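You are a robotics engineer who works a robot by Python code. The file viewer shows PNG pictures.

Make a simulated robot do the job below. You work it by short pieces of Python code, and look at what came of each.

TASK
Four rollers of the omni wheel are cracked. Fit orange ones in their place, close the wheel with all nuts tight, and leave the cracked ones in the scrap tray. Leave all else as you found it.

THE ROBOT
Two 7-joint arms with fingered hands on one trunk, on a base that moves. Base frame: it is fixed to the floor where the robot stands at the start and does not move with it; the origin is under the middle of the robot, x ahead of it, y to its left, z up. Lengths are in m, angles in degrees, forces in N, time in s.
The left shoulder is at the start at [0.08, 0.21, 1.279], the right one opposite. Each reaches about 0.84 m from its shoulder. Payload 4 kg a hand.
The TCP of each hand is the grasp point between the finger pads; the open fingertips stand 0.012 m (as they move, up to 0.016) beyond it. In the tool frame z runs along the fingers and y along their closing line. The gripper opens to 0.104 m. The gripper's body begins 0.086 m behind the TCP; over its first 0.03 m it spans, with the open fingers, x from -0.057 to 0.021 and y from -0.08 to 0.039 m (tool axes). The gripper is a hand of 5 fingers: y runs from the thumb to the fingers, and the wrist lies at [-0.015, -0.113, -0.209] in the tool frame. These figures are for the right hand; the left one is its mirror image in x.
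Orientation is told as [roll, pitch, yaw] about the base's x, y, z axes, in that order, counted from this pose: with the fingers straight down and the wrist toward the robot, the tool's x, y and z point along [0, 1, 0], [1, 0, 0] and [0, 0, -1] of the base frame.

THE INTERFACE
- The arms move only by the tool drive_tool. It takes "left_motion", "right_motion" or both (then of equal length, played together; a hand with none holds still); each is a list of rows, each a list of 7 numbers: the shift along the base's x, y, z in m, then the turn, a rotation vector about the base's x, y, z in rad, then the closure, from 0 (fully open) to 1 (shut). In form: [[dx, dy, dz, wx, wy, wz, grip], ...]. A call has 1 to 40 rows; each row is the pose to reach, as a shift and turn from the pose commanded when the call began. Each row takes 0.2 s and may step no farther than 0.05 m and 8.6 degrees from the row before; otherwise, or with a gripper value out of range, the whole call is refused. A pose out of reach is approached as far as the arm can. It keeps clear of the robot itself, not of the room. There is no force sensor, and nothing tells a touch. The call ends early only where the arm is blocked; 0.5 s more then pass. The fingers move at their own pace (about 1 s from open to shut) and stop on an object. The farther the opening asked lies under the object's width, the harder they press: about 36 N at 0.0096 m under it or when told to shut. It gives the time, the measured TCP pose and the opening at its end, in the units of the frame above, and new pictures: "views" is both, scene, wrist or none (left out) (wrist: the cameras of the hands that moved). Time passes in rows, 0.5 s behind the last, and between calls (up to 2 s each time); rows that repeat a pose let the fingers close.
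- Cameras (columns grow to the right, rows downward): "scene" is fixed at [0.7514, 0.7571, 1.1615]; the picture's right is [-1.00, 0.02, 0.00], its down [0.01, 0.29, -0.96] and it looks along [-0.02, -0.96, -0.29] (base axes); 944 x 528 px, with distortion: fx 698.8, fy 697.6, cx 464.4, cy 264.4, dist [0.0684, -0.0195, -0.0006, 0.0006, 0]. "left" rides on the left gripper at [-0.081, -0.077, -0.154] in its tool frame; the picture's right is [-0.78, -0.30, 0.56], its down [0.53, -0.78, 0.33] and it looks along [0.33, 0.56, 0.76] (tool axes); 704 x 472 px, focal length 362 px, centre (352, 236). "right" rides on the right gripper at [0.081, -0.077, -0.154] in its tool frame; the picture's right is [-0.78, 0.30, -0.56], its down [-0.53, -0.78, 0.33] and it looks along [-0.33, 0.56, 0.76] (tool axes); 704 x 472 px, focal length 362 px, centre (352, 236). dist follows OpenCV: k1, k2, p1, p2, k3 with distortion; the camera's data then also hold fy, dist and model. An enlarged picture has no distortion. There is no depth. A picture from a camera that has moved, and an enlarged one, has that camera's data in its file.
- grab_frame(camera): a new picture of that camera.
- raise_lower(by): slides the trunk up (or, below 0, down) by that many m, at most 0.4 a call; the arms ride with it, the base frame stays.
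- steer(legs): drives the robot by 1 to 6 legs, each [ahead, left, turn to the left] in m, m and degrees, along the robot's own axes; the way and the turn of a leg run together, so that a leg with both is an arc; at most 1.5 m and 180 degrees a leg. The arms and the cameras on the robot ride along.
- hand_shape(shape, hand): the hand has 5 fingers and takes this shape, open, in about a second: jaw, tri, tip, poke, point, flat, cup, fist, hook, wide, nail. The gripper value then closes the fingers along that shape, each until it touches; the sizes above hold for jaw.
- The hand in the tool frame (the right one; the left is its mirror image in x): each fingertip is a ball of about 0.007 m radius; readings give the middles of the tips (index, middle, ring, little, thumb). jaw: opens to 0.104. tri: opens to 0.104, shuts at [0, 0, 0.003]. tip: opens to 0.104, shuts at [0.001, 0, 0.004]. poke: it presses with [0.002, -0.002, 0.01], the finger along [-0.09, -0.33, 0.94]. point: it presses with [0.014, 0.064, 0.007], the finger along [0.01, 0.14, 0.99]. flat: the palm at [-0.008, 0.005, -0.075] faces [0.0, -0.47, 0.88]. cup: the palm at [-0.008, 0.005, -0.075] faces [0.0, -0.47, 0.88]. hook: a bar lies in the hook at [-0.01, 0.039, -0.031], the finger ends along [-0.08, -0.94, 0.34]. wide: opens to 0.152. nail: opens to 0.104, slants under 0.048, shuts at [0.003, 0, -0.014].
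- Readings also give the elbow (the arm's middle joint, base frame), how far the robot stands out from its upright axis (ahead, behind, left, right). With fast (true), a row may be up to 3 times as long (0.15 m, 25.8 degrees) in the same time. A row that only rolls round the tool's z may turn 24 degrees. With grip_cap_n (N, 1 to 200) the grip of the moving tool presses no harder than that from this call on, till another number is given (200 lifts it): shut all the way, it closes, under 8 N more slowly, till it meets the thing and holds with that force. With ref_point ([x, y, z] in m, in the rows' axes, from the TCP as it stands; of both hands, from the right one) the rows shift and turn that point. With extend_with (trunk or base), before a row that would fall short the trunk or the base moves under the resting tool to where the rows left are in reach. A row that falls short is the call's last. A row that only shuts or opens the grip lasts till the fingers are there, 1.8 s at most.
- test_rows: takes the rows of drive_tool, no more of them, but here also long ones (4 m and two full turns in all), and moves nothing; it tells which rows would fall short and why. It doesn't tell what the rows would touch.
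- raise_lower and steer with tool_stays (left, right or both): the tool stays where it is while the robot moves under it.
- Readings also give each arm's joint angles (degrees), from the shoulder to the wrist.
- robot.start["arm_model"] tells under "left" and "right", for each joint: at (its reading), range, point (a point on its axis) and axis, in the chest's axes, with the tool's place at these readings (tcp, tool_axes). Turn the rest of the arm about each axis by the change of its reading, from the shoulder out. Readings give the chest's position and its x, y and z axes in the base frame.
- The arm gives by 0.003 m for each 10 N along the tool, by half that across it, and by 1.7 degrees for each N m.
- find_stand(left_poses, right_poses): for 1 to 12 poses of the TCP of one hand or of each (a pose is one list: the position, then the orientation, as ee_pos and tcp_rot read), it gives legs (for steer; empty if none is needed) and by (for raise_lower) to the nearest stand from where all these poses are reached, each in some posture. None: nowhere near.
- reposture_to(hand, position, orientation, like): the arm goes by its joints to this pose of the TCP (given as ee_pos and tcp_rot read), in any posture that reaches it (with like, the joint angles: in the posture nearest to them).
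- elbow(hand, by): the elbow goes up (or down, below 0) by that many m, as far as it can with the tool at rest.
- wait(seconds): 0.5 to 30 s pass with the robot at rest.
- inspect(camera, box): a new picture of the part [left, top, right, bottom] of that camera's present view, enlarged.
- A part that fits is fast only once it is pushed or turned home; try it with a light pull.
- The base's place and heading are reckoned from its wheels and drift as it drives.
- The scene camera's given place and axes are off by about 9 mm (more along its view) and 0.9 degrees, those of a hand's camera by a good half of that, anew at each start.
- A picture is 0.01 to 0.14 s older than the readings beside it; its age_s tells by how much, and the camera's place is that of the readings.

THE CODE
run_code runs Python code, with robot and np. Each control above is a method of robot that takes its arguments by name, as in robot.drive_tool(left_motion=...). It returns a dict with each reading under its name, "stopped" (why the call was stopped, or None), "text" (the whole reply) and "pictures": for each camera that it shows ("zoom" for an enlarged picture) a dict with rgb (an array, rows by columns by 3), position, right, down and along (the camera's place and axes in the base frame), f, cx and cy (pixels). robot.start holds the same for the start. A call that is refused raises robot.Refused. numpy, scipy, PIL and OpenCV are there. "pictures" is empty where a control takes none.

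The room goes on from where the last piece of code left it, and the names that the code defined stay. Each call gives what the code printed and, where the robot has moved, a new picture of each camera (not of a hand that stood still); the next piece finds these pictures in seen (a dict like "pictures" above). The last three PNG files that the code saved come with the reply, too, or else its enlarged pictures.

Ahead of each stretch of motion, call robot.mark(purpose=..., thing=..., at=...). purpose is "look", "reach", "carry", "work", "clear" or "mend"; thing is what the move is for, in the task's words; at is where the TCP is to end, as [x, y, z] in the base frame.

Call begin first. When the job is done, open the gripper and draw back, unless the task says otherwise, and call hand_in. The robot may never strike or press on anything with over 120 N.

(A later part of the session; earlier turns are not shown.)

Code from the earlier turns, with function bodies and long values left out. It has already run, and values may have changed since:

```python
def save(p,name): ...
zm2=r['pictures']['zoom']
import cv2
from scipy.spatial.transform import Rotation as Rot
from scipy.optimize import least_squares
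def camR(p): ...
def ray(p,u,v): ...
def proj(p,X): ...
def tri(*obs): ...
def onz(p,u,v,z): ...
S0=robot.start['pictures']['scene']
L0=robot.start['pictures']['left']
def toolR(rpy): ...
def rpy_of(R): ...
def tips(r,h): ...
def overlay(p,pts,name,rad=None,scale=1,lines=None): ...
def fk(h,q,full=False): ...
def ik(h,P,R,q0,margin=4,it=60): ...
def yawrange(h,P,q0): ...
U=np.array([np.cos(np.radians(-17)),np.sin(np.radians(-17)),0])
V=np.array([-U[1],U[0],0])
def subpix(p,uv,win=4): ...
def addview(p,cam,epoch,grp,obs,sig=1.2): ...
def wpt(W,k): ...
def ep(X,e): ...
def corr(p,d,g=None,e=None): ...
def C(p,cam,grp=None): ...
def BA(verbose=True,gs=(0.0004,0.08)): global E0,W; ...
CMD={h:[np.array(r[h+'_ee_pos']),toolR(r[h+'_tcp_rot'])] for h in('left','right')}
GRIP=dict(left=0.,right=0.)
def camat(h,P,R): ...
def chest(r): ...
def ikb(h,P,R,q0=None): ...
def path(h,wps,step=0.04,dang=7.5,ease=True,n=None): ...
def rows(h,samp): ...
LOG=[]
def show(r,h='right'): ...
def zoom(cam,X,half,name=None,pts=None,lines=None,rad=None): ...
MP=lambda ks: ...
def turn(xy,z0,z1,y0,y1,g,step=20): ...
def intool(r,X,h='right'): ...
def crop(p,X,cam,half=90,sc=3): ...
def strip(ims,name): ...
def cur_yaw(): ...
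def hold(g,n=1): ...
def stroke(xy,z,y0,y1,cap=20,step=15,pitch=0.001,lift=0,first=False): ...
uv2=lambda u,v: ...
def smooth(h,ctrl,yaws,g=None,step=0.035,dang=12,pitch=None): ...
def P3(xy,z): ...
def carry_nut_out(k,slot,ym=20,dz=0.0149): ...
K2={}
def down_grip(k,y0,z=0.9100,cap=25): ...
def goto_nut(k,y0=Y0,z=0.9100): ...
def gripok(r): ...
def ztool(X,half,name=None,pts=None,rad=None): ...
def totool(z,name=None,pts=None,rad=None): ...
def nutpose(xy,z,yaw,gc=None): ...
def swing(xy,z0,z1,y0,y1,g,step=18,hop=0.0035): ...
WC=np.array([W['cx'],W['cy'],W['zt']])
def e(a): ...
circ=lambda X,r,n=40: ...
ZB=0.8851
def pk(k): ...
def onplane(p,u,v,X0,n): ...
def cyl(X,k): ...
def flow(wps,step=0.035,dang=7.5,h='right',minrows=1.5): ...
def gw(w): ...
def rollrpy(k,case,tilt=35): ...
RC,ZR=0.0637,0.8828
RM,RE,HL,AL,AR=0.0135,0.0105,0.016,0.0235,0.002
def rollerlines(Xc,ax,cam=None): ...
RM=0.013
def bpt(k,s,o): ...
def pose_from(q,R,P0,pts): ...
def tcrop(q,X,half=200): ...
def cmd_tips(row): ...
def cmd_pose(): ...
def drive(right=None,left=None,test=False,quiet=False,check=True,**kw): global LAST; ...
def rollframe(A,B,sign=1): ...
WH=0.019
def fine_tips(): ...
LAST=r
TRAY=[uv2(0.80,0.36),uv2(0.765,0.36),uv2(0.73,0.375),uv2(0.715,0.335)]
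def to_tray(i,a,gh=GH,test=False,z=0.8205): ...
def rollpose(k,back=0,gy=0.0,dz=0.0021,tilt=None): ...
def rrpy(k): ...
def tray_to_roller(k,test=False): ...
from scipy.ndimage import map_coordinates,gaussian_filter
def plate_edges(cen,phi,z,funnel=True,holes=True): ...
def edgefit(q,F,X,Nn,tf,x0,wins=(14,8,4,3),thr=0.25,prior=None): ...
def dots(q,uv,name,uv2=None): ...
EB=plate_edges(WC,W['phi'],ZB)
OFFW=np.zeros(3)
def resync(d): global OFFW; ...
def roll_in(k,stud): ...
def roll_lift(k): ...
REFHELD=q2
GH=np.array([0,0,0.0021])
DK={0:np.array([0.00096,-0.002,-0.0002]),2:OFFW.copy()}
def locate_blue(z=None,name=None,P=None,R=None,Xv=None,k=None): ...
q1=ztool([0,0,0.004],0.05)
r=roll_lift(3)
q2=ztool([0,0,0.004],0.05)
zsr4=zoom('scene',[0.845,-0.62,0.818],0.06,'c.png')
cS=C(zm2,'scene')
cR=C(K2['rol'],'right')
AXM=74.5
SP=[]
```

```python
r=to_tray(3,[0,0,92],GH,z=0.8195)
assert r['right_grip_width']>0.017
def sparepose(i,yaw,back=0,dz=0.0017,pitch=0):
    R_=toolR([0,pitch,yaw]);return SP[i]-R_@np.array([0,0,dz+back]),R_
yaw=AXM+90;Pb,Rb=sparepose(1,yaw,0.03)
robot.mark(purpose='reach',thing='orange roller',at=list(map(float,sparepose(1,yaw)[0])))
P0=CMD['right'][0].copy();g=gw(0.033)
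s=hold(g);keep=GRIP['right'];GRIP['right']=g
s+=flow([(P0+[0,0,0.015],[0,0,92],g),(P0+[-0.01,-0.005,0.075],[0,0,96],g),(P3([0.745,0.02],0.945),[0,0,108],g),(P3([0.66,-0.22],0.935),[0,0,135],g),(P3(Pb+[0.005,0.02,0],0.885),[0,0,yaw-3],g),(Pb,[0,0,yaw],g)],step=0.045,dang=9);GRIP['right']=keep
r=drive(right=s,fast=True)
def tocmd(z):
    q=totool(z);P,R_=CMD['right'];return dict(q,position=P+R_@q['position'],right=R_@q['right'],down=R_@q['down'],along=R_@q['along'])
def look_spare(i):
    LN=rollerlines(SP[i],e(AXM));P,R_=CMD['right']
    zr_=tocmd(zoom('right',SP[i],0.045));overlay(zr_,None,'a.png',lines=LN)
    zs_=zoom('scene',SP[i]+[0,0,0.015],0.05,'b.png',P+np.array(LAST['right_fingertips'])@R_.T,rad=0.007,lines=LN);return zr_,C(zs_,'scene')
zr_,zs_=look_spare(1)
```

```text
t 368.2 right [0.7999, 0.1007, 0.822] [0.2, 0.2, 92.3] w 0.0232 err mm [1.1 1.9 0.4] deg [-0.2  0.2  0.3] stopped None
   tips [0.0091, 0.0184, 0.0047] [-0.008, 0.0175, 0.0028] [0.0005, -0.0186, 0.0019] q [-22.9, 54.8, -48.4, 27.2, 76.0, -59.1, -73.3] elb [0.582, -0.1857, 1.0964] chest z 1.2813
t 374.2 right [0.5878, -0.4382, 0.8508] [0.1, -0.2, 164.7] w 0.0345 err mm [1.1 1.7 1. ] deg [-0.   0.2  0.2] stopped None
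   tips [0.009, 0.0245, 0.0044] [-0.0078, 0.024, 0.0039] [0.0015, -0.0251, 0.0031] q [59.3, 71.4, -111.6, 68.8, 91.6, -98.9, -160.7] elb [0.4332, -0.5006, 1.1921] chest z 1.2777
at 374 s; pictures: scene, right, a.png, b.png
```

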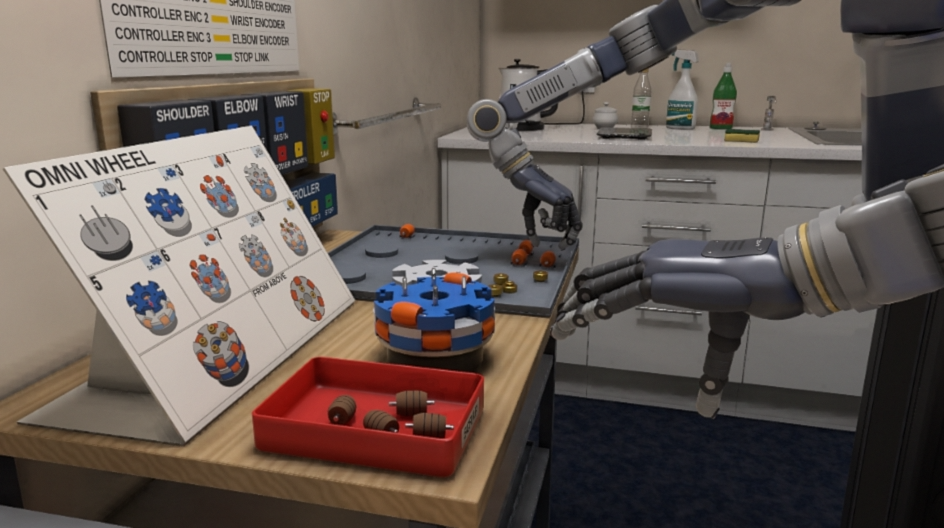

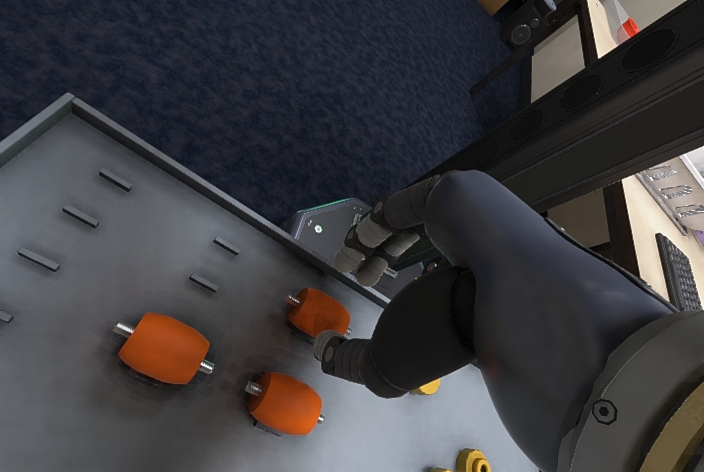

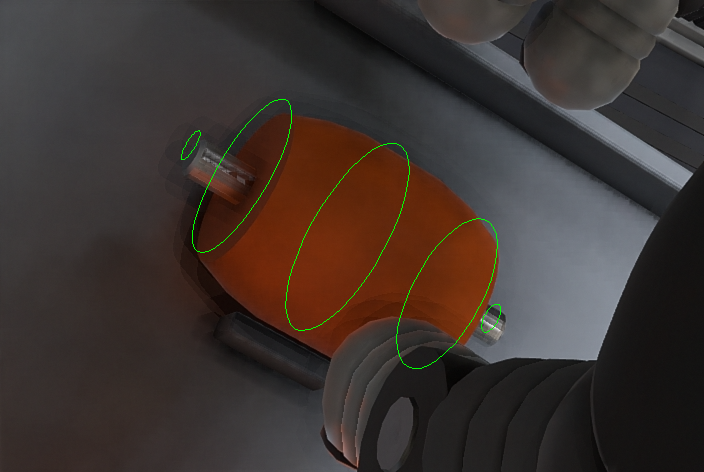

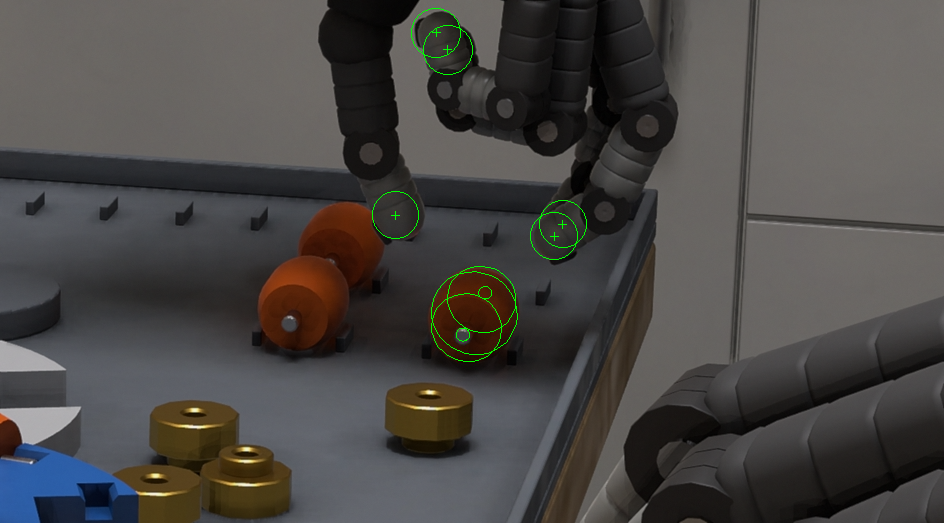

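```python
from scipy.spatial import ConvexHull
def omask(z):
    im=gaussian_filter(np.asarray(z['rgb']).astype(float),(0.8,0.8,0));return (im[...,0]-im[...,2])/(im[...,0]+im[...,2]+8)
def sil(q,Xc,ax,dims=None):
    rm,re,hl=dims or (RM,RE,HL)
    ax=ax/np.linalg.norm(ax);a=np.cross(ax,[0.01,0.02,1.]);a/=np.linalg.norm(a);b=np.cross(a,ax)
    t=np.linspace(-1,1,13)[:,None];p=np.linspace(0,2*np.pi,72,endpoint=False)[None]
    r=rm-(rm-re)*t**2;X=Xc+(t*hl+0*p)[...,None]*ax+(r*np.cos(p))[...,None]*a+(r*np.sin(p))[...,None]*b
    return ConvexHull(proj(q,X.reshape(-1,3))).equations
def fit_roller(q,model,x0,prior,name=None,thr=0.5):
    F=omask(q);m=(F>thr).astype(np.uint8);n,lab=cv2.connectedComponents(m)
    Xc=model(np.array(x0,float))[0];u,v=proj(q,Xc)[0];l=lab[int(v)-12,int(u)] or lab[int(v),int(u)]
    cs,_=cv2.findContours((lab==l).astype(np.uint8),cv2.RETR_EXTERNAL,cv2.CHAIN_APPROX_NONE);c=max(cs,key=len)[:,0].astype(float)
    hull=ConvexHull(c).equations;c=c[(c@hull[:,:2].T+hull[:,2]).max(1)>-1.0][::2]
    def f(x):
        E=sil(q,*model(x));return np.r_[(c@E[:,:2].T+E[:,2]).max(1)+0.5,(x-x0)/prior]
    x=np.array(x0,float)
    for fs in(6,2,1):s=least_squares(f,x,loss='cauchy',f_scale=fs,x_scale=prior,diff_step=None);x=s.x
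    r_=s.fun[:len(c)];inl=np.abs(r_)<1.5
    if name:
        dots(q,c[inl],name,proj(q,np.array([model(x)[0]+sg*0.0238*model(x)[1]/np.linalg.norm(model(x)[1]) for sg in(-1,1)])))
    print('fit',x,inl.sum(),len(c),'rms %.2f'%np.sqrt((r_[inl]**2).mean()));return x
z3_=tocmd(zoom('right',SP[2],0.045))
x=fit_roller(z3_,lambda x:(P3(SP[2][:2]+x[:2],0.8183),e(AXM+x[2]),tuple(x[3:])),np.array([0,0,0,0.013,0.0105,0.016]),np.array([.003,.003,2,.001,.001,.001]),'b.png')
x=fit_roller(zr_,lambda x:(P3(SP[1][:2]+x[:2],0.8183),e(AXM+x[2])),np.zeros(3),np.array([.003,.003,2]),'a.png')
print(tri((zr_,497,326),(zs_,463,335)),onz(zr_,199,158,0.8183))
```

```text
fit [ 0.0015  0.0019 -0.0689  0.0129  0.0101  0.0159] 297 343 rms 0.79
fit [ 0.0015  0.0004 -0.6436] 140 273 rms 0.77
(array([ 0.5934, -0.4162,  0.8182]), [0.0004, 0.0004]) [ 0.5818 -0.4613  0.8183]
at 374 s; pictures: b.png, a.png
```

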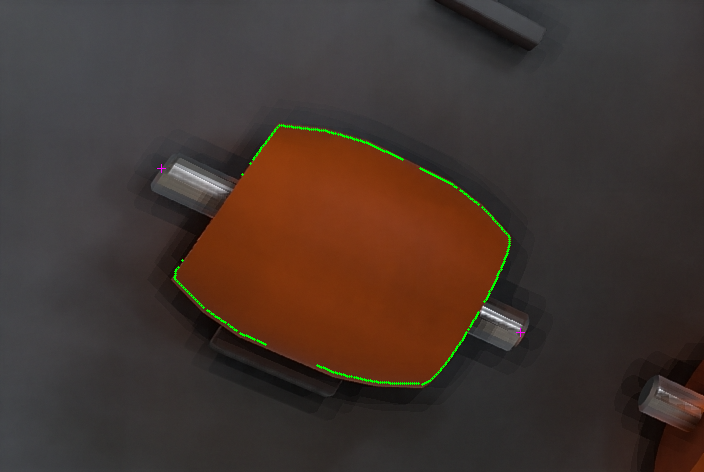

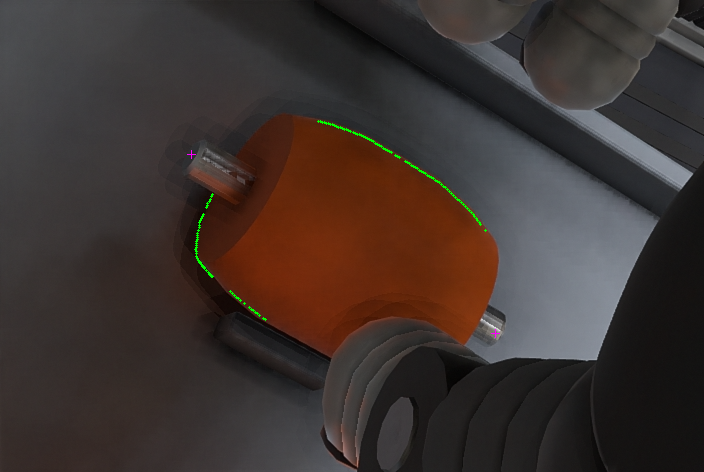

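```python
RM,RE,HL=0.0129,0.0101,0.0159
def fit_spare(i,zr_,name='a.png'):
    x=fit_roller(zr_,lambda x:(P3(SP[i][:2]+x[:2],0.8183),e(AXM+x[2])),np.zeros(3),np.array([.003,.003,1]),name,thr=0.45)
    return P3(SP[i][:2]+x[:2],0.8183)
Xs=fit_spare(1,zr_)
def spare_grip(Xs,yaw,pitch=0,dz=0.0017):
    R_=toolR([0,pitch,yaw]);P=lambda b:Xs-R_@np.array([0,0,dz+b]);g=gw(0.031)
    s=[(P(b),R_,g) for b in(0.020,0.010,0.003,0)]+[(P(0),R_,gw(0.026)),(P(0),R_,gw(0.022)),(P(0),R_,gw(WH))]
    return drive(right=s,grip_cap_n=5)
r=spare_grip(Xs,yaw)
def inhand(name='b.png'):
    q=ztool([0,0,0.004],0.04)
    x=fit_roller(q,lambda x:(x[:3],np.array([1,x[3],x[4]])),np.array([0,0,0.002,0,0]),np.array([.003,.0004,.003,.03,.05]),name,thr=0.45);return x,q
xh,q1=inhand()
```

```text
fit [0.0015 0.0003 2.1208] 168 278 rms 0.78
t 376.6 right [0.5894, -0.4371, 0.8212] [0.1, -0.2, 164.7] w 0.0229 err mm [1.2 2.5 1.2] deg [-0.   0.2  0.2] stopped None
   tips [0.0093, 0.0183, 0.0044] [-0.0096, 0.0198, 0.0027] [0.0001, -0.018, 0.0029] q [57.3, 67.8, -112.3, 64.0, 89.6, -96.6, -162.5] elb [0.4412, -0.4921, 1.1724] chest z 1.2777
fit [ 0.0012  0.0008  0.0024 -0.0522 -0.0078] 183 236 rms 0.59
at 377 s; pictures: scene, right, a.png, b.png
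```

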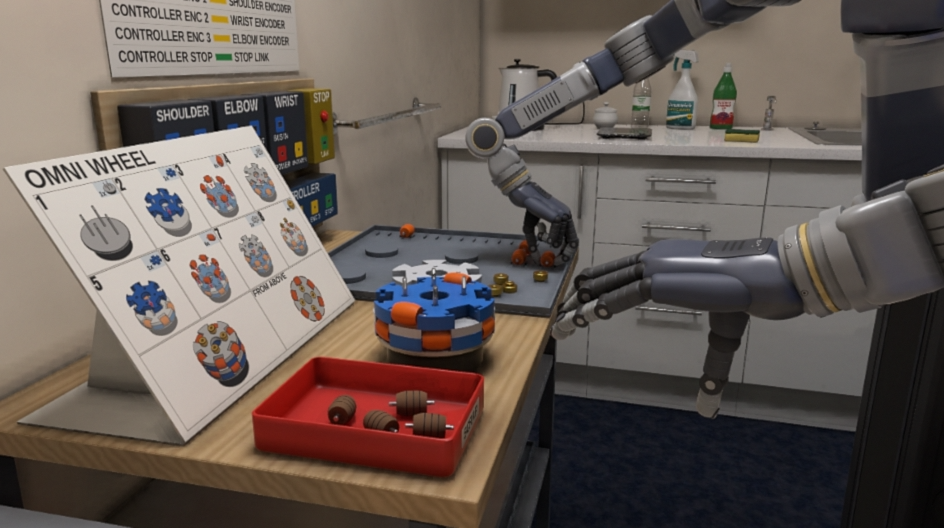

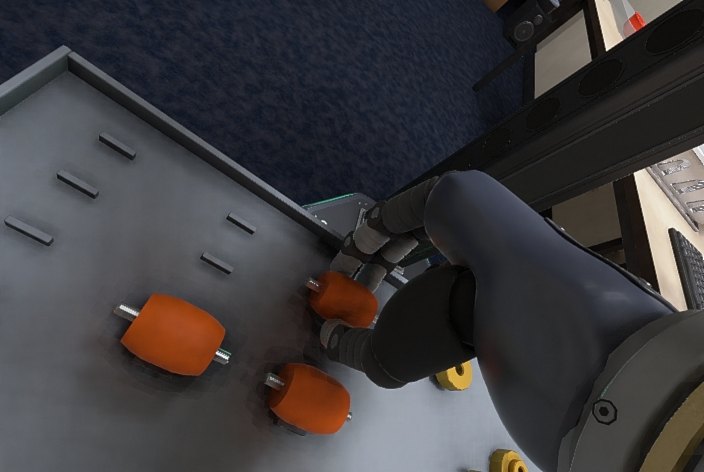

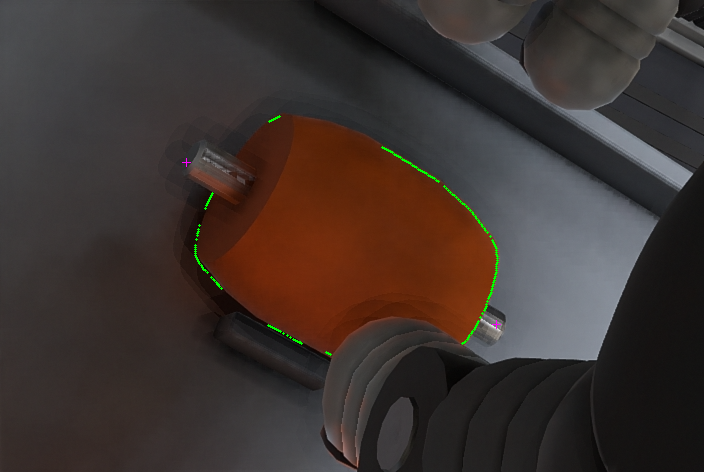

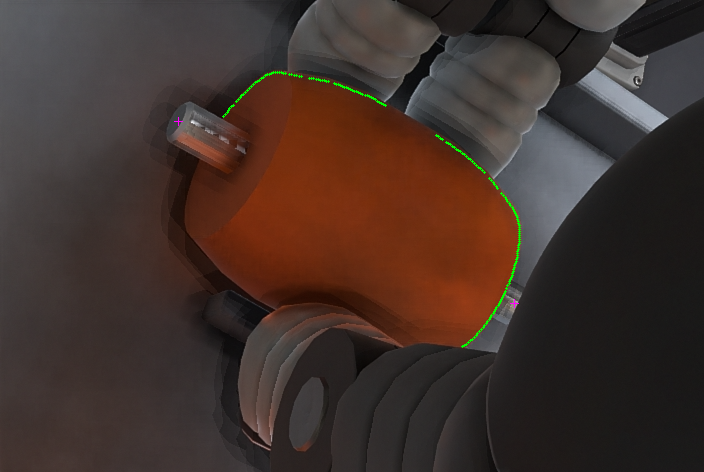

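```python
def carry_new(k,test=False,**kw):
    Pe,Re=rollpose(k);a=rrpy(k);er=pk(k)[0];g=GRIP['right']
    robot.mark(purpose='carry',thing='orange roller',at=list(map(float,Pe)))
    P0,R0_=CMD['right'];P0=P0.copy();a0=rpy_of(R0_);a0[2]+=360*round((a[2]-a0[2])/360);m=lambda f:a0+(a-a0)*f
    s=[(P0+[0,0,d],R0_,g) for d in(0.002,0.007,0.016)];keep=CMD['right'];CMD['right']=[s[-1][0],R0_]
    Pa=Pe+[0,0,0.018]+0.001*er
    s+=flow([(P3(0.97*P0+0.03*Pa,0.87),m(0.05),g),(P3(0.6*P0+0.4*Pa,0.935),m(0.45),g),(P3(0.12*P0+0.88*Pa,0.942),m(0.88),g),(Pa+[0,0,0.02]+0.002*er,m(1),g),(Pa,a,g)],step=0.036,dang=6.5);CMD['right']=keep
    return drive(right=[(P,R,g) for P,R,_ in s],test=test,**kw)
r=carry_new(3)
d=locate_blue(None,'a.png',k=3);xh,q2=inhand()
strip([tcrop(REFHELD,[0,0,0.004]),tcrop(ztool([0,0,0.004],0.05),[0,0,0.004])],'c.png')
```

```text
t 381.6 right [0.7149, -0.0519, 0.9037] [0.2, 30.7, -176.6] w 0.0191 err mm [1.6 3.5 1.1] deg [-0.2  0.3 -0.1] stopped None
   tips [0.0079, 0.0165, 0.0044] [-0.0094, 0.0159, 0.0038] [0.0001, -0.018, 0.0029] q [6.1, 72.2, -98.0, 82.9, 78.8, -82.9, -114.4] elb [0.618, -0.3242, 1.1851] chest z 1.2762
hand true-cmd mm [0.95 0.74 0.29] tool [-0.69 -1.    0.26] wheel yaw -0.08 86 137 rms 0.61
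fit [ 0.0179  0.0004 -0.0021  0.2398  0.3954] 49 102 rms 0.44
at 382 s; pictures: scene, right, a.png, b.png, c.png
```

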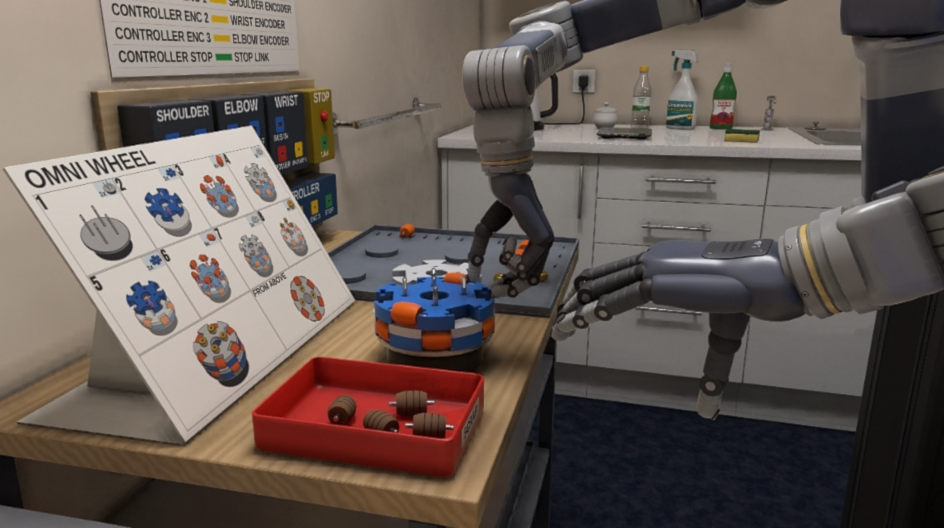

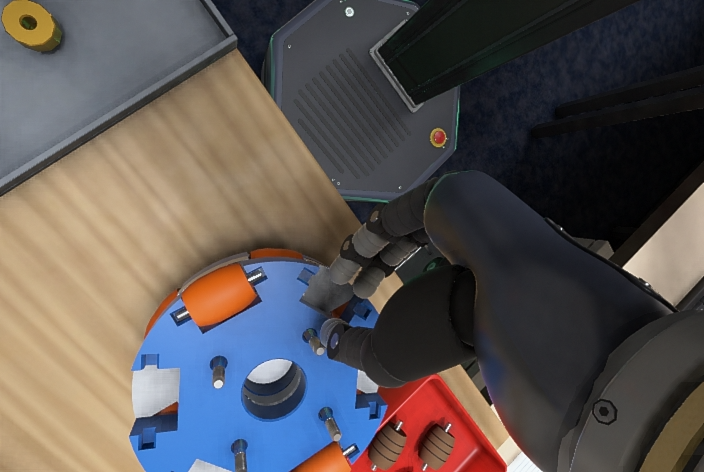

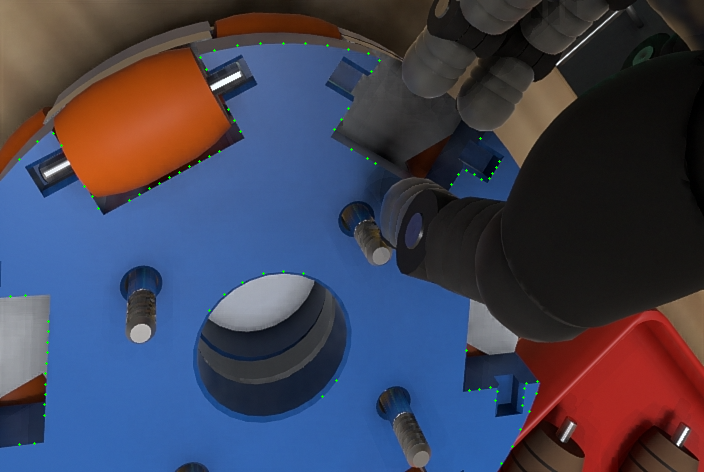

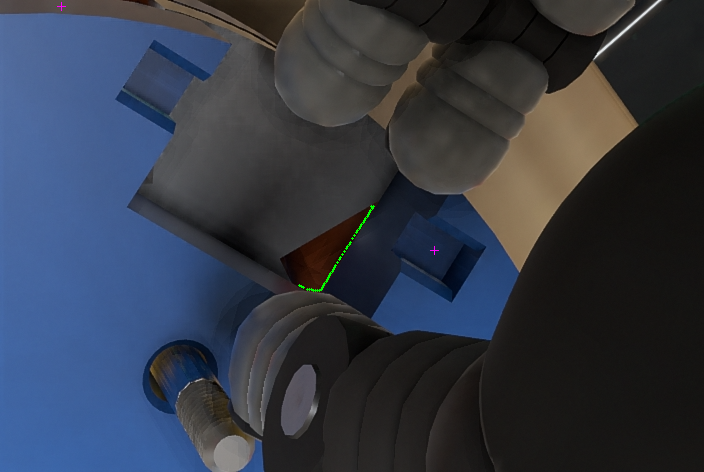

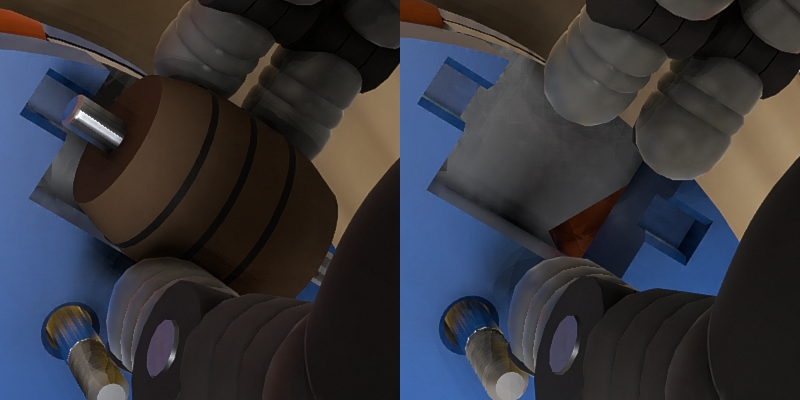

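```python
zoom('scene',[0.62,-0.40,0.818],0.09,'a.png')
p=robot.grab_frame(camera='left')['pictures']['left'];save(p,'b.png')
save(robot.inspect(camera='left',box=[560,0,704,96])['pictures']['zoom'],'c.png')
print(LOG[-1]['time']-LOG[-2]['time'],len(LOG))
```

```text
5.0 92
at 382 s; pictures: a.png, b.png, c.png
```

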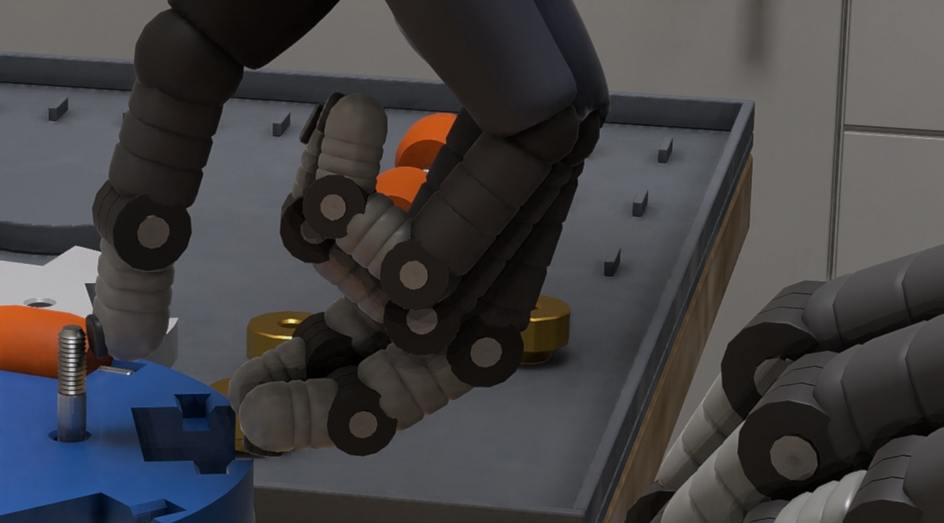

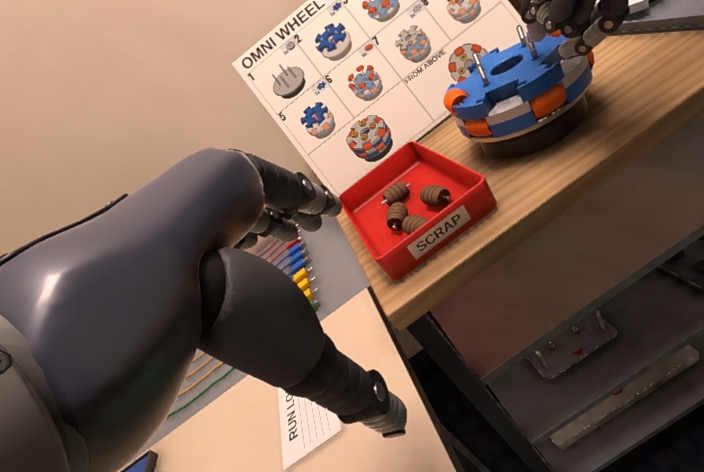

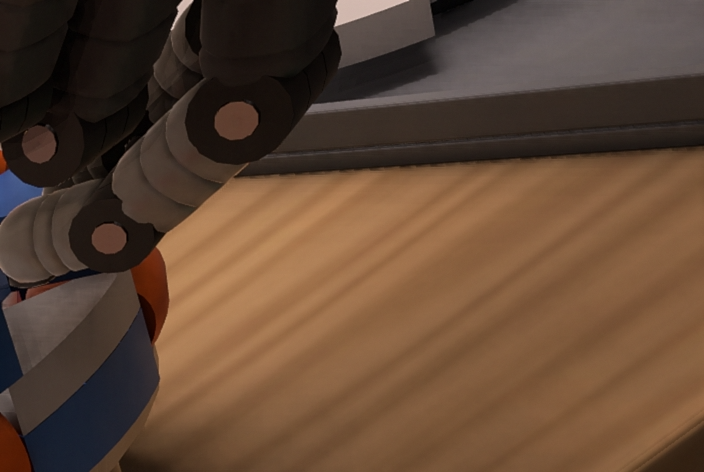

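```python
robot.mark(purpose='mend',thing='orange roller',at=[0.63,-0.36,0.82])
P0=CMD['right'][0].copy();g=gw(0.036)
r=drive(right=flow([(P0+[-0.008,-0.004,0.025],[0,27,180],g),([0.675,-0.16,0.95],[0,12,155],g),([0.65,-0.27,0.93],[0,0,125],g)],step=0.04,dang=7))
zsm=zoom('scene',[0.63,-0.38,0.818],0.09,'a.png')
```

```text
t 385.3 right [0.6515, -0.2691, 0.9314] [0.4, -0.2, 125.1] w 0.0355 err mm [1.5 0.9 1.4] deg [-0.1  0.4  0.1] stopped None
   tips [0.008, 0.0262, 0.004] [-0.0087, 0.0254, 0.0036] [0.0005, -0.0259, 0.0026] q [52.8, 66.5, -92.5, 82.8, 102.9, -94.1, -103.7] elb [0.4579, -0.4781, 1.1592] chest z 1.2781
at 385 s; pictures: scene, right, a.png
```

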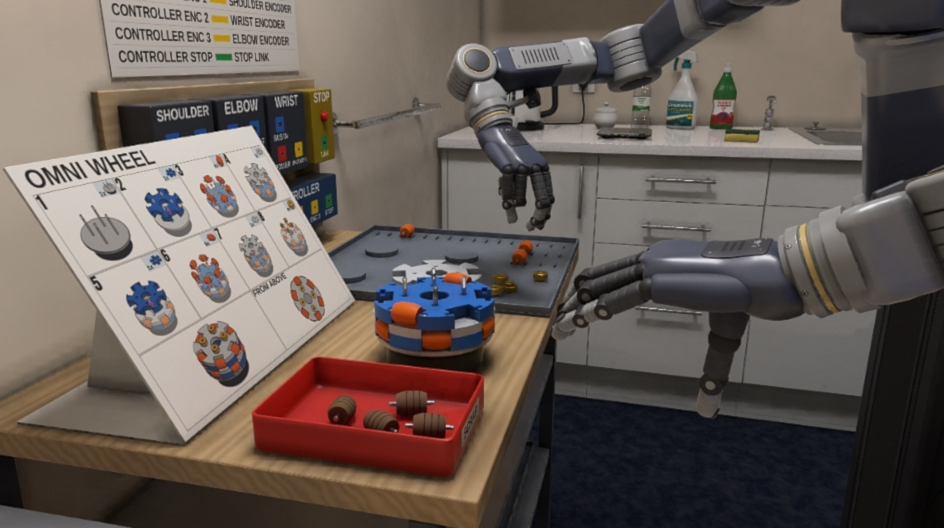

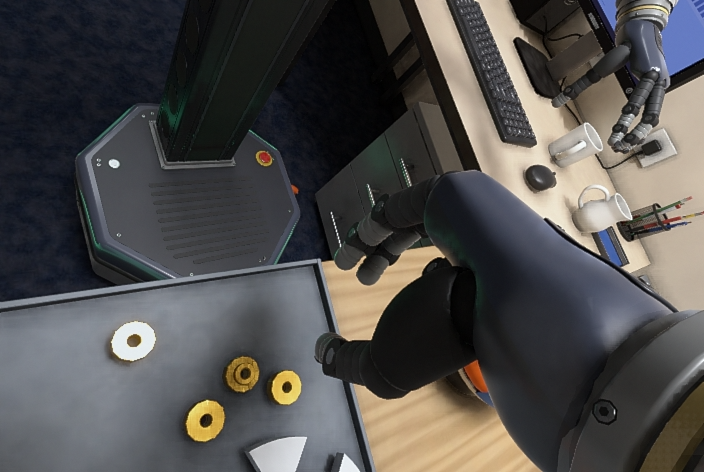

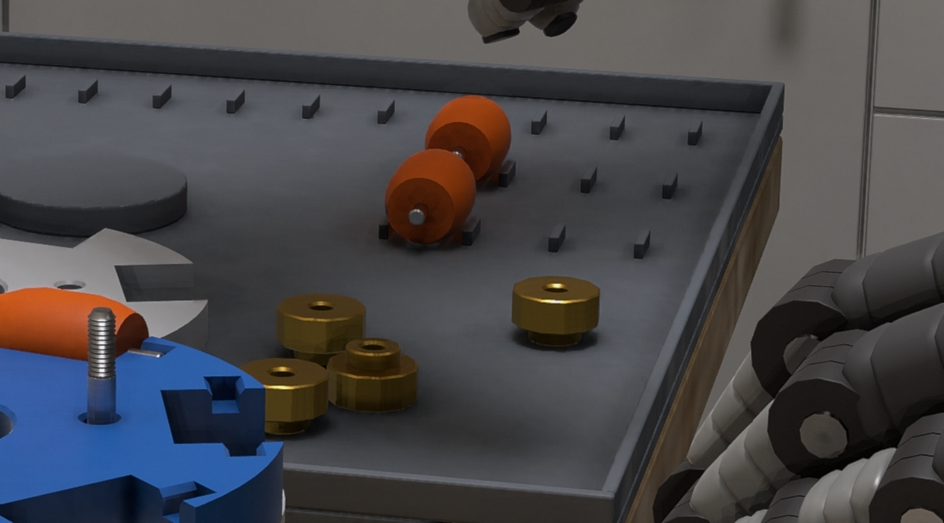

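```python
zfl=robot.inspect(camera='right',box=[236,150,354,229])['pictures']['zoom'];save(zfl,'a.png')
c=tocmd(zfl)
save(robot.inspect(camera='right',box=[60,60,450,290])['pictures']['zoom'],'b.png')
print(LAST['text'])
```

```text
time: 385.3
left_ee_pos: [0.6104, 0.2585, 0.9401]
left_tcp_rot: [-5.0, -24.9, -27.8]
left_grip_width: 0.1035
left_shape: jaw
left_fingertips: [[-0.0056, 0.0577, 0.0026], [0.0115, 0.0592, 0.0043], [0.0282, 0.0608, -0.0003], [0.0427, 0.0564, -0.0183], [0.0003, -0.0592, 0.0024]]
left_joint angles: [41.4, -19.5, 36.8, 117.4, 75.4, -101.1, -77.9]
left_elbow: [0.3275, 0.1185, 0.9984]
right_ee_pos: [0.6515, -0.2691, 0.9314]
right_tcp_rot: [0.4, -0.2, 125.1]
right_grip_width: 0.0355
right_shape: tri
right_fingertips: [[0.008, 0.0262, 0.004], [-0.0087, 0.0254, 0.0036], [-0.0253, -0.0069, -0.0555], [-0.0354, -0.009, -0.0627], [0.0005, -0.0259, 0.0026]]
right_joint angles: [52.8, 66.5, -92.5, 82.8, 102.9, -94.1, -103.7]
right_elbow: [0.4579, -0.4781, 1.1592]
right joints allow a turn about the tool's z of: [240.0, -100.0]
trunk travel left (down, up): [-0.654, 0.186]
robot x, y, heading: [0.3012, -0.0052, -9.7]
stands out: [0.535, 0.27, 0.456, 0.515]
chest position: [0.3061, -0.005, 1.2781]
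chest axes: [[0.9855, -0.1694, -0.0016], [0.1694, 0.9855, 0.0004], [0.0015, -0.0006, 1.0]]
at 385 s; pictures: a.png, b.png
```

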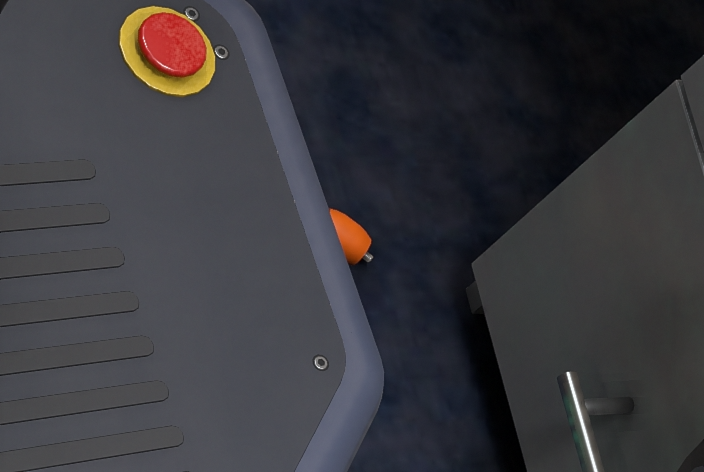

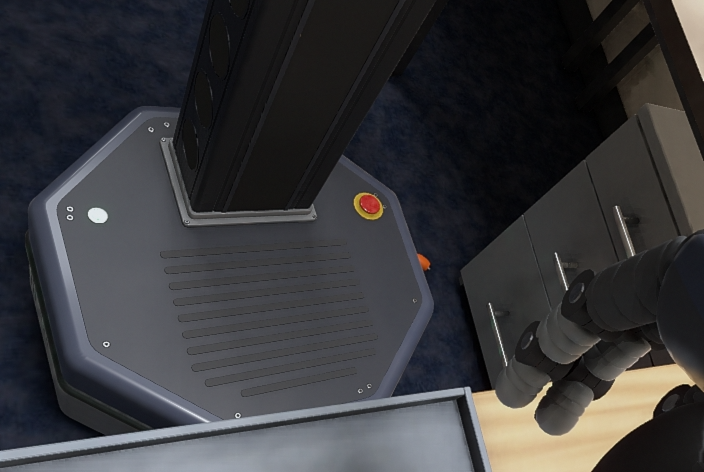

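```python
uvz=lambda X:(round(float(X@U),3),round(float(X@V),3),round(float(X[2]),3))
XF=onz(c,345,235,0.013);print('roller',XF,uvz(XF),'axle tip',onz(c,370,259,0.013))
print('pedestal corner',uvz(onz(c,472,263,0.03)),uvz(onz(c,680,80,0.03)),uvz(onz(c,680,80,0.25)))
print('base top',[uvz(onz(c,*p,0.2)) for p in[(383,380),(250,5)]],'robot',uvz(np.array([0.3012,-0.0052,0])))
pr=tocmd(robot.grab_frame(camera='right')['pictures']['right'])
print('desk edge',[uvz(onz(pr,*p,0.75)) for p in[(400,0),(478,168)]])
print('pedestal top',[uvz(onz(pr,*p,0.6)) for p in[(418,103),(455,170)]])
print('handles',[uvz(onz(pr,*p,z)) for p,z in[((401,165),0.55),((371,187),0.35),((331,210),0.15)]])
pl=robot.grab_frame(camera='left')['pictures']['left'];print(proj(C(pl,'left'),XF),proj(C(S0,'scene'),XF))
print('start view',proj(C(L0,'left'),XF),[uvz(onz(C(L0,'left'),*p,z)) for p,z in[((428,322),0.62),((482,345),0.03),((510,470),0.03),((450,378),0.5)]])
```

```text
roller [0.3109 0.4011 0.013 ] (0.18, 0.474, 0.013) axle tip [0.3304 0.4095 0.013 ]
pedestal corner (0.206, 0.551, 0.03) (0.06, 0.763, 0.03) (0.195, 0.566, 0.25)
base top [(0.353, 0.363, 0.2), (0.141, 0.336, 0.2)] robot (0.29, 0.083, 0.0)
desk edge [(0.11, 0.372, 0.75), (0.49, 0.431, 0.75)]
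pedestal top [(0.216, 0.534, 0.6), (0.404, 0.592, 0.6)]
handles [(0.372, 0.458, 0.55), (0.332, 0.534, 0.35), (0.322, 0.516, 0.15)]
[[ 917.488  1089.4981]] [[ 932.9244 1335.5065]]
start view [[546.6284 508.6501]] [(0.587, 0.496, 0.62), (0.611, 0.553, 0.03), (0.268, 0.545, 0.03), (0.493, 0.512, 0.5)]
at 385 s; pictures: none, as the robot has not moved
```

```python
yaw=AXM+90;SP[0][2]=0.8183;Pb,Rb=sparepose(0,yaw,0.03)
robot.mark(purpose='reach',thing='orange roller',at=list(map(float,sparepose(0,yaw)[0])))
r=drive(right=flow([(P3(Pb+[0.004,0.06,0],0.895),[0,0,yaw-14],g),(Pb+[0,0.004,0.015],[0,0,yaw-1],g),(Pb,[0,0,yaw],g)],step=0.04,dang=7))
zr_,zs_=look_spare(0);Xs=fit_spare(0,zr_,'c.png')
```

```text
t 387.6 right [0.6373, -0.4516, 0.8494] [0.2, -0.2, 164.6] w 0.0355 err mm [ 0.4  2.9 -0.6] deg [-0.1  0.2  0.1] stopped None
   tips [0.008, 0.0262, 0.004] [-0.0087, 0.0254, 0.0036] [0.0005, -0.0259, 0.0026] q [50.2, 68.5, -103.1, 53.6, 87.8, -103.4, -167.0] elb [0.4719, -0.4792, 1.1751] chest z 1.278
fit [ 0.0008  0.0009 -0.2699] 173 234 rms 0.69
at 388 s; pictures: scene, right, a.png, b.png, c.png
```

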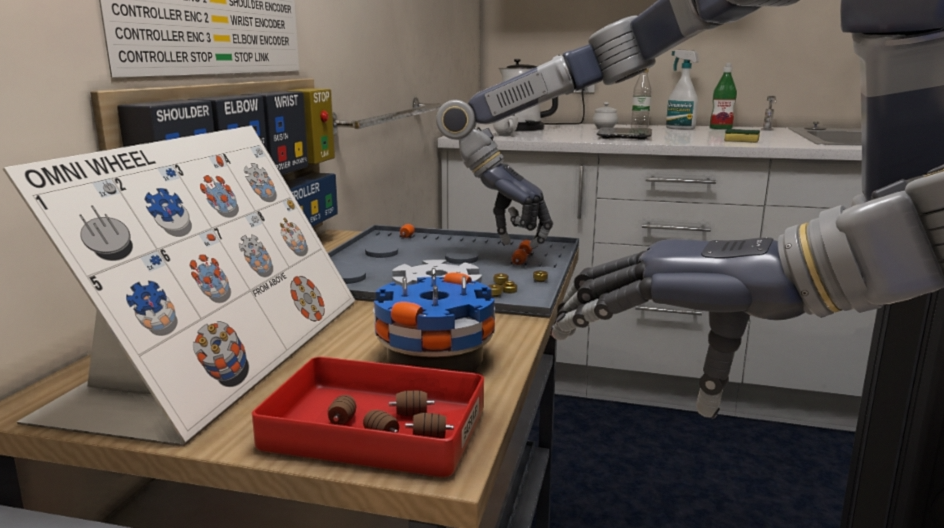

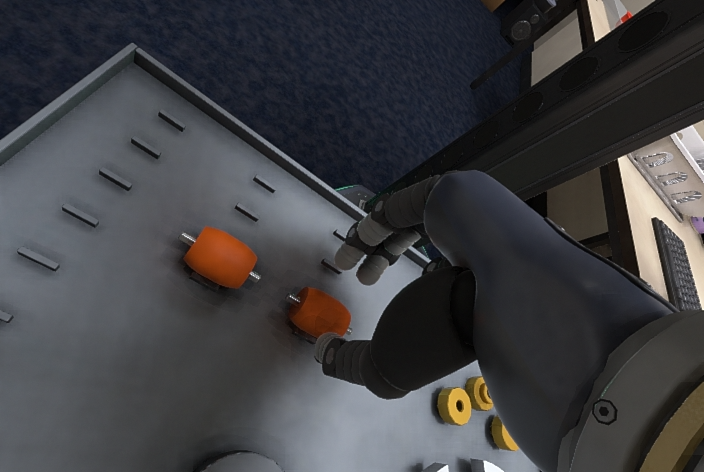

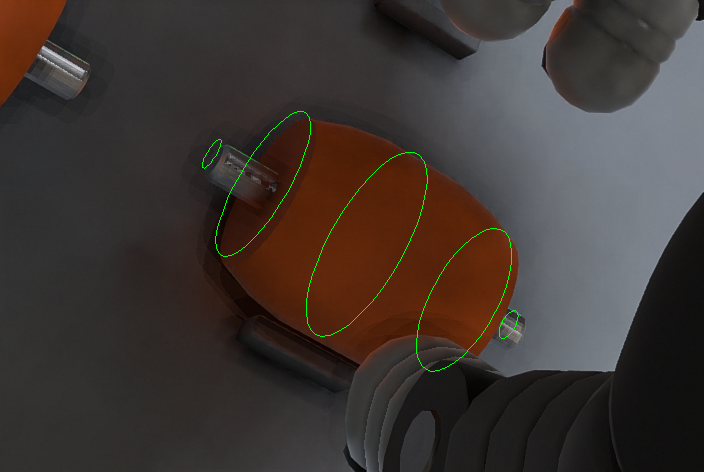

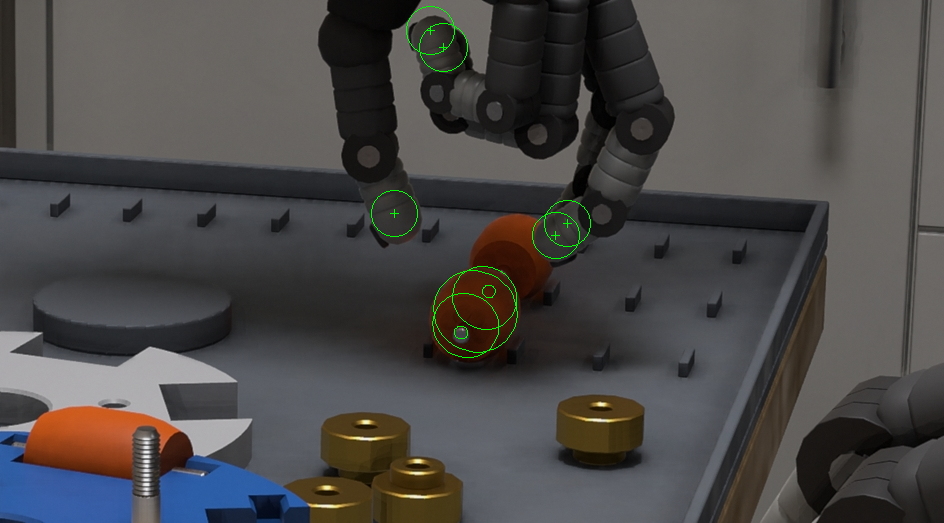

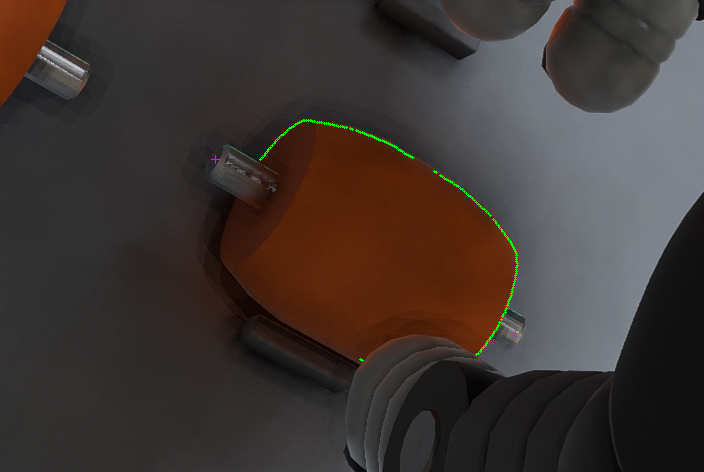

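```python
ZS=0.8177
def fit_spare(i,zr_,name='a.png'):
    x=fit_roller(zr_,lambda x:(P3(SP[i][:2]+x[:2],ZS),e(AXM+x[2])),np.zeros(3),np.array([.003,.003,1]),name,thr=0.45)
    return P3(SP[i][:2]+x[:2],ZS)
Xs=fit_spare(0,zr_,None)
def spare_grip(Xs,yaw,pitch=0,dz=0.0010,cap=5):
    R_=toolR([0,pitch,yaw]);P=lambda b:Xs-R_@np.array([0,0,dz+b]);g=GRIP['right']
    s=[(P(b),R_,g) for b in(0.020,0.010,0.003,0)]+[(P(0),R_,gw(WH))]
    return drive(right=s,grip_cap_n=cap)
r=spare_grip(Xs,yaw);q1=ztool([0,0,0.004],0.05)
robot.mark(purpose='carry',thing='orange roller',at=list(map(float,rollpose(3)[0])))
P0,R0_=CMD['right'];r=drive(right=[(P0+[0,0,d],R0_,gw(WH)) for d in(0.002,0.006,0.012)])
xh,_=inhand('b.png');q2=ztool([0,0,0.004],0.05);strip([tcrop(q,[0,0,0.004]) for q in(REFHELD,q1,q2)],'a.png');zoom('scene',SP[0]+[0,0,0.015],0.05,'c.png');
```

```text
fit [ 0.0006  0.0013 -0.2489] 171 234 rms 0.72
t 389.8 right [0.6388, -0.4499, 0.8205] [0.2, -0.2, 164.5] w 0.0242 err mm [1.3 3.4 1.8] deg [-0.1  0.2  0. ] stopped None
   tips [0.0086, 0.0176, 0.0044] [-0.0089, 0.0183, 0.0026] [-0.0007, -0.0182, 0.002] q [47.6, 65.7, -104.6, 48.2, 87.2, -99.9, -169.3] elb [0.4818, -0.4675, 1.1556] chest z 1.2793
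t 390.9 right [0.6382, -0.4523, 0.8316] [0.2, -0.2, 164.5] w 0.0229 err mm [0.7 1.  0.9] deg [-0.1  0.2  0. ] stopped None
   tips [0.0079, 0.0172, 0.0041] [-0.009, 0.0172, 0.0033] [0.0006, -0.0177, 0.0028] q [48.6, 66.8, -104.0, 50.4, 87.4, -101.3, -168.3] elb [0.474, -0.4711, 1.1654] chest z 1.2793
fit [ 0.0007  0.      0.0004 -0.0202  0.0082] 212 235 rms 0.62
at 391 s; pictures: scene, right, b.png, a.png, c.png
```

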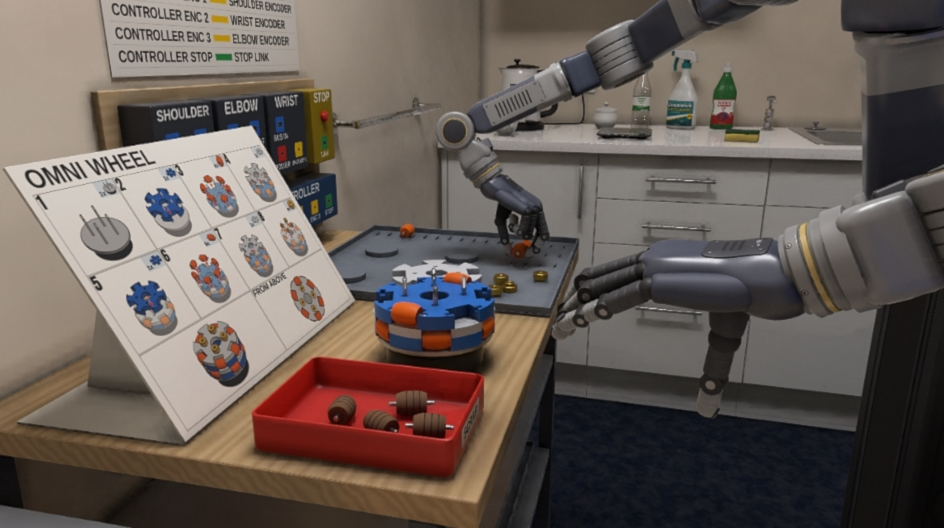

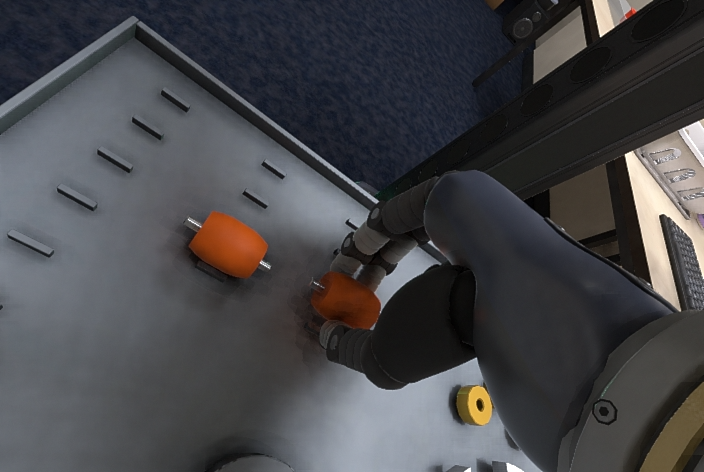

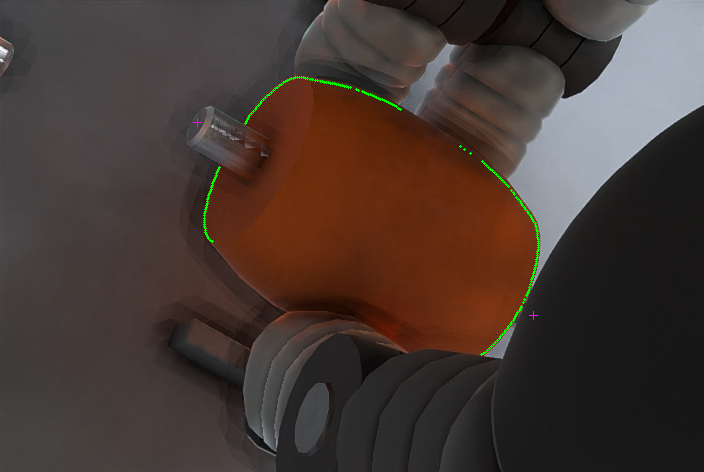

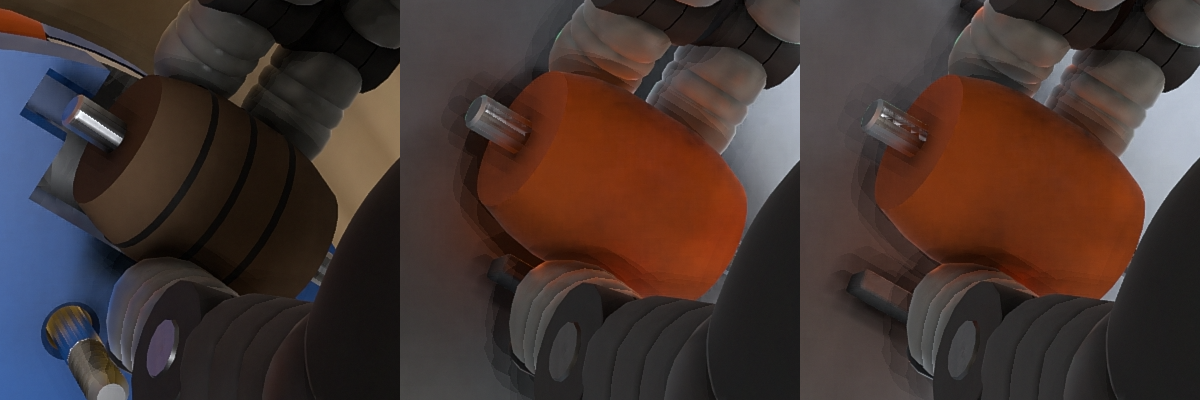

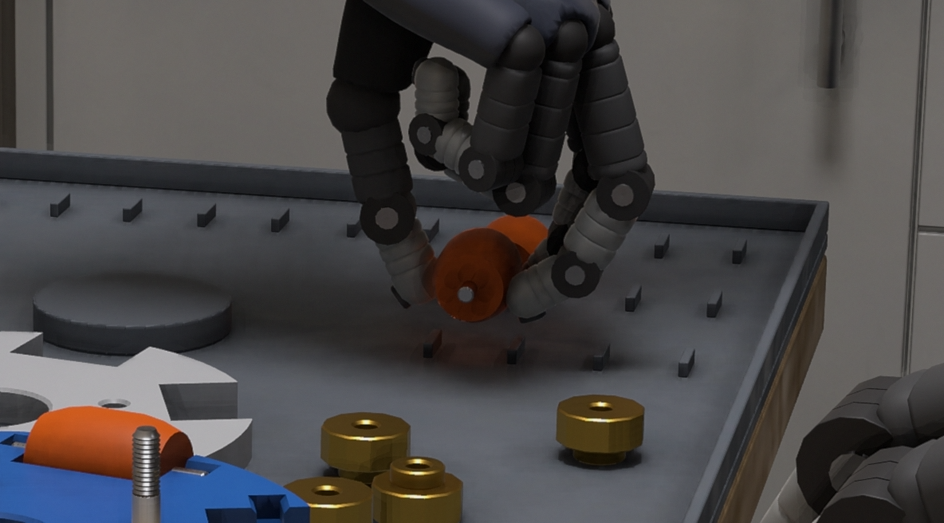

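```python
def carry_new(k,via,gh,test=False,**kw):
    _,Re=rollpose(k);er=pk(k)[0];Pe=P3(WC+RC*er,ZR)-Re@gh;a=rrpy(k);g=GRIP['right']
    robot.mark(purpose='carry',thing='orange roller',at=list(map(float,Pe)))
    P0,R0_=CMD['right'];a0=rpy_of(R0_);a0[2]+=360*round((a[2]-a0[2])/360);m=lambda f:a0+(a-a0)*f
    Pa=Pe+[0,0,0.018]+0.001*er
    s=flow([(p,m(f),g) for p,f in via]+[(Pa+[0,0,0.018]+0.002*er,m(1),g),(Pa,a,g)],step=0.03,dang=6)
    return drive(right=[(P,R,g) for P,R,_ in s],test=test,**kw)
r=carry_new(3,[([0.645,-0.435,0.857],0.02),([0.69,-0.30,0.885],0.3),([0.712,-0.16,0.925],0.75),([0.712,-0.085,0.932],0.97)],xh[:3])
d=locate_blue(None,'a.png',k=3);xh,q2=inhand()
```

```text
t 395.3 right [0.714, -0.051, 0.9022] [-0.1, 30.7, -176.7] w 0.0208 err mm [-0.2  3.7  1.1] deg [0.1 0.3 0. ] stopped None
   tips [0.0091, 0.0171, 0.0056] [-0.009, 0.0172, 0.0033] [0.0006, -0.0177, 0.0028] q [6.3, 68.8, -95.1, 82.5, 75.1, -85.1, -115.2] elb [0.6122, -0.3204, 1.1746] chest z 1.2801
hand true-cmd mm [-0.42  1.34  0.04] tool [-1.36  0.27 -0.21] wheel yaw -0.09 77 123 rms 0.59
fit [ 0.0011  0.      0.0006 -0.0226  0.0779] 199 251 rms 0.72
at 395 s; pictures: scene, right, a.png, b.png
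```

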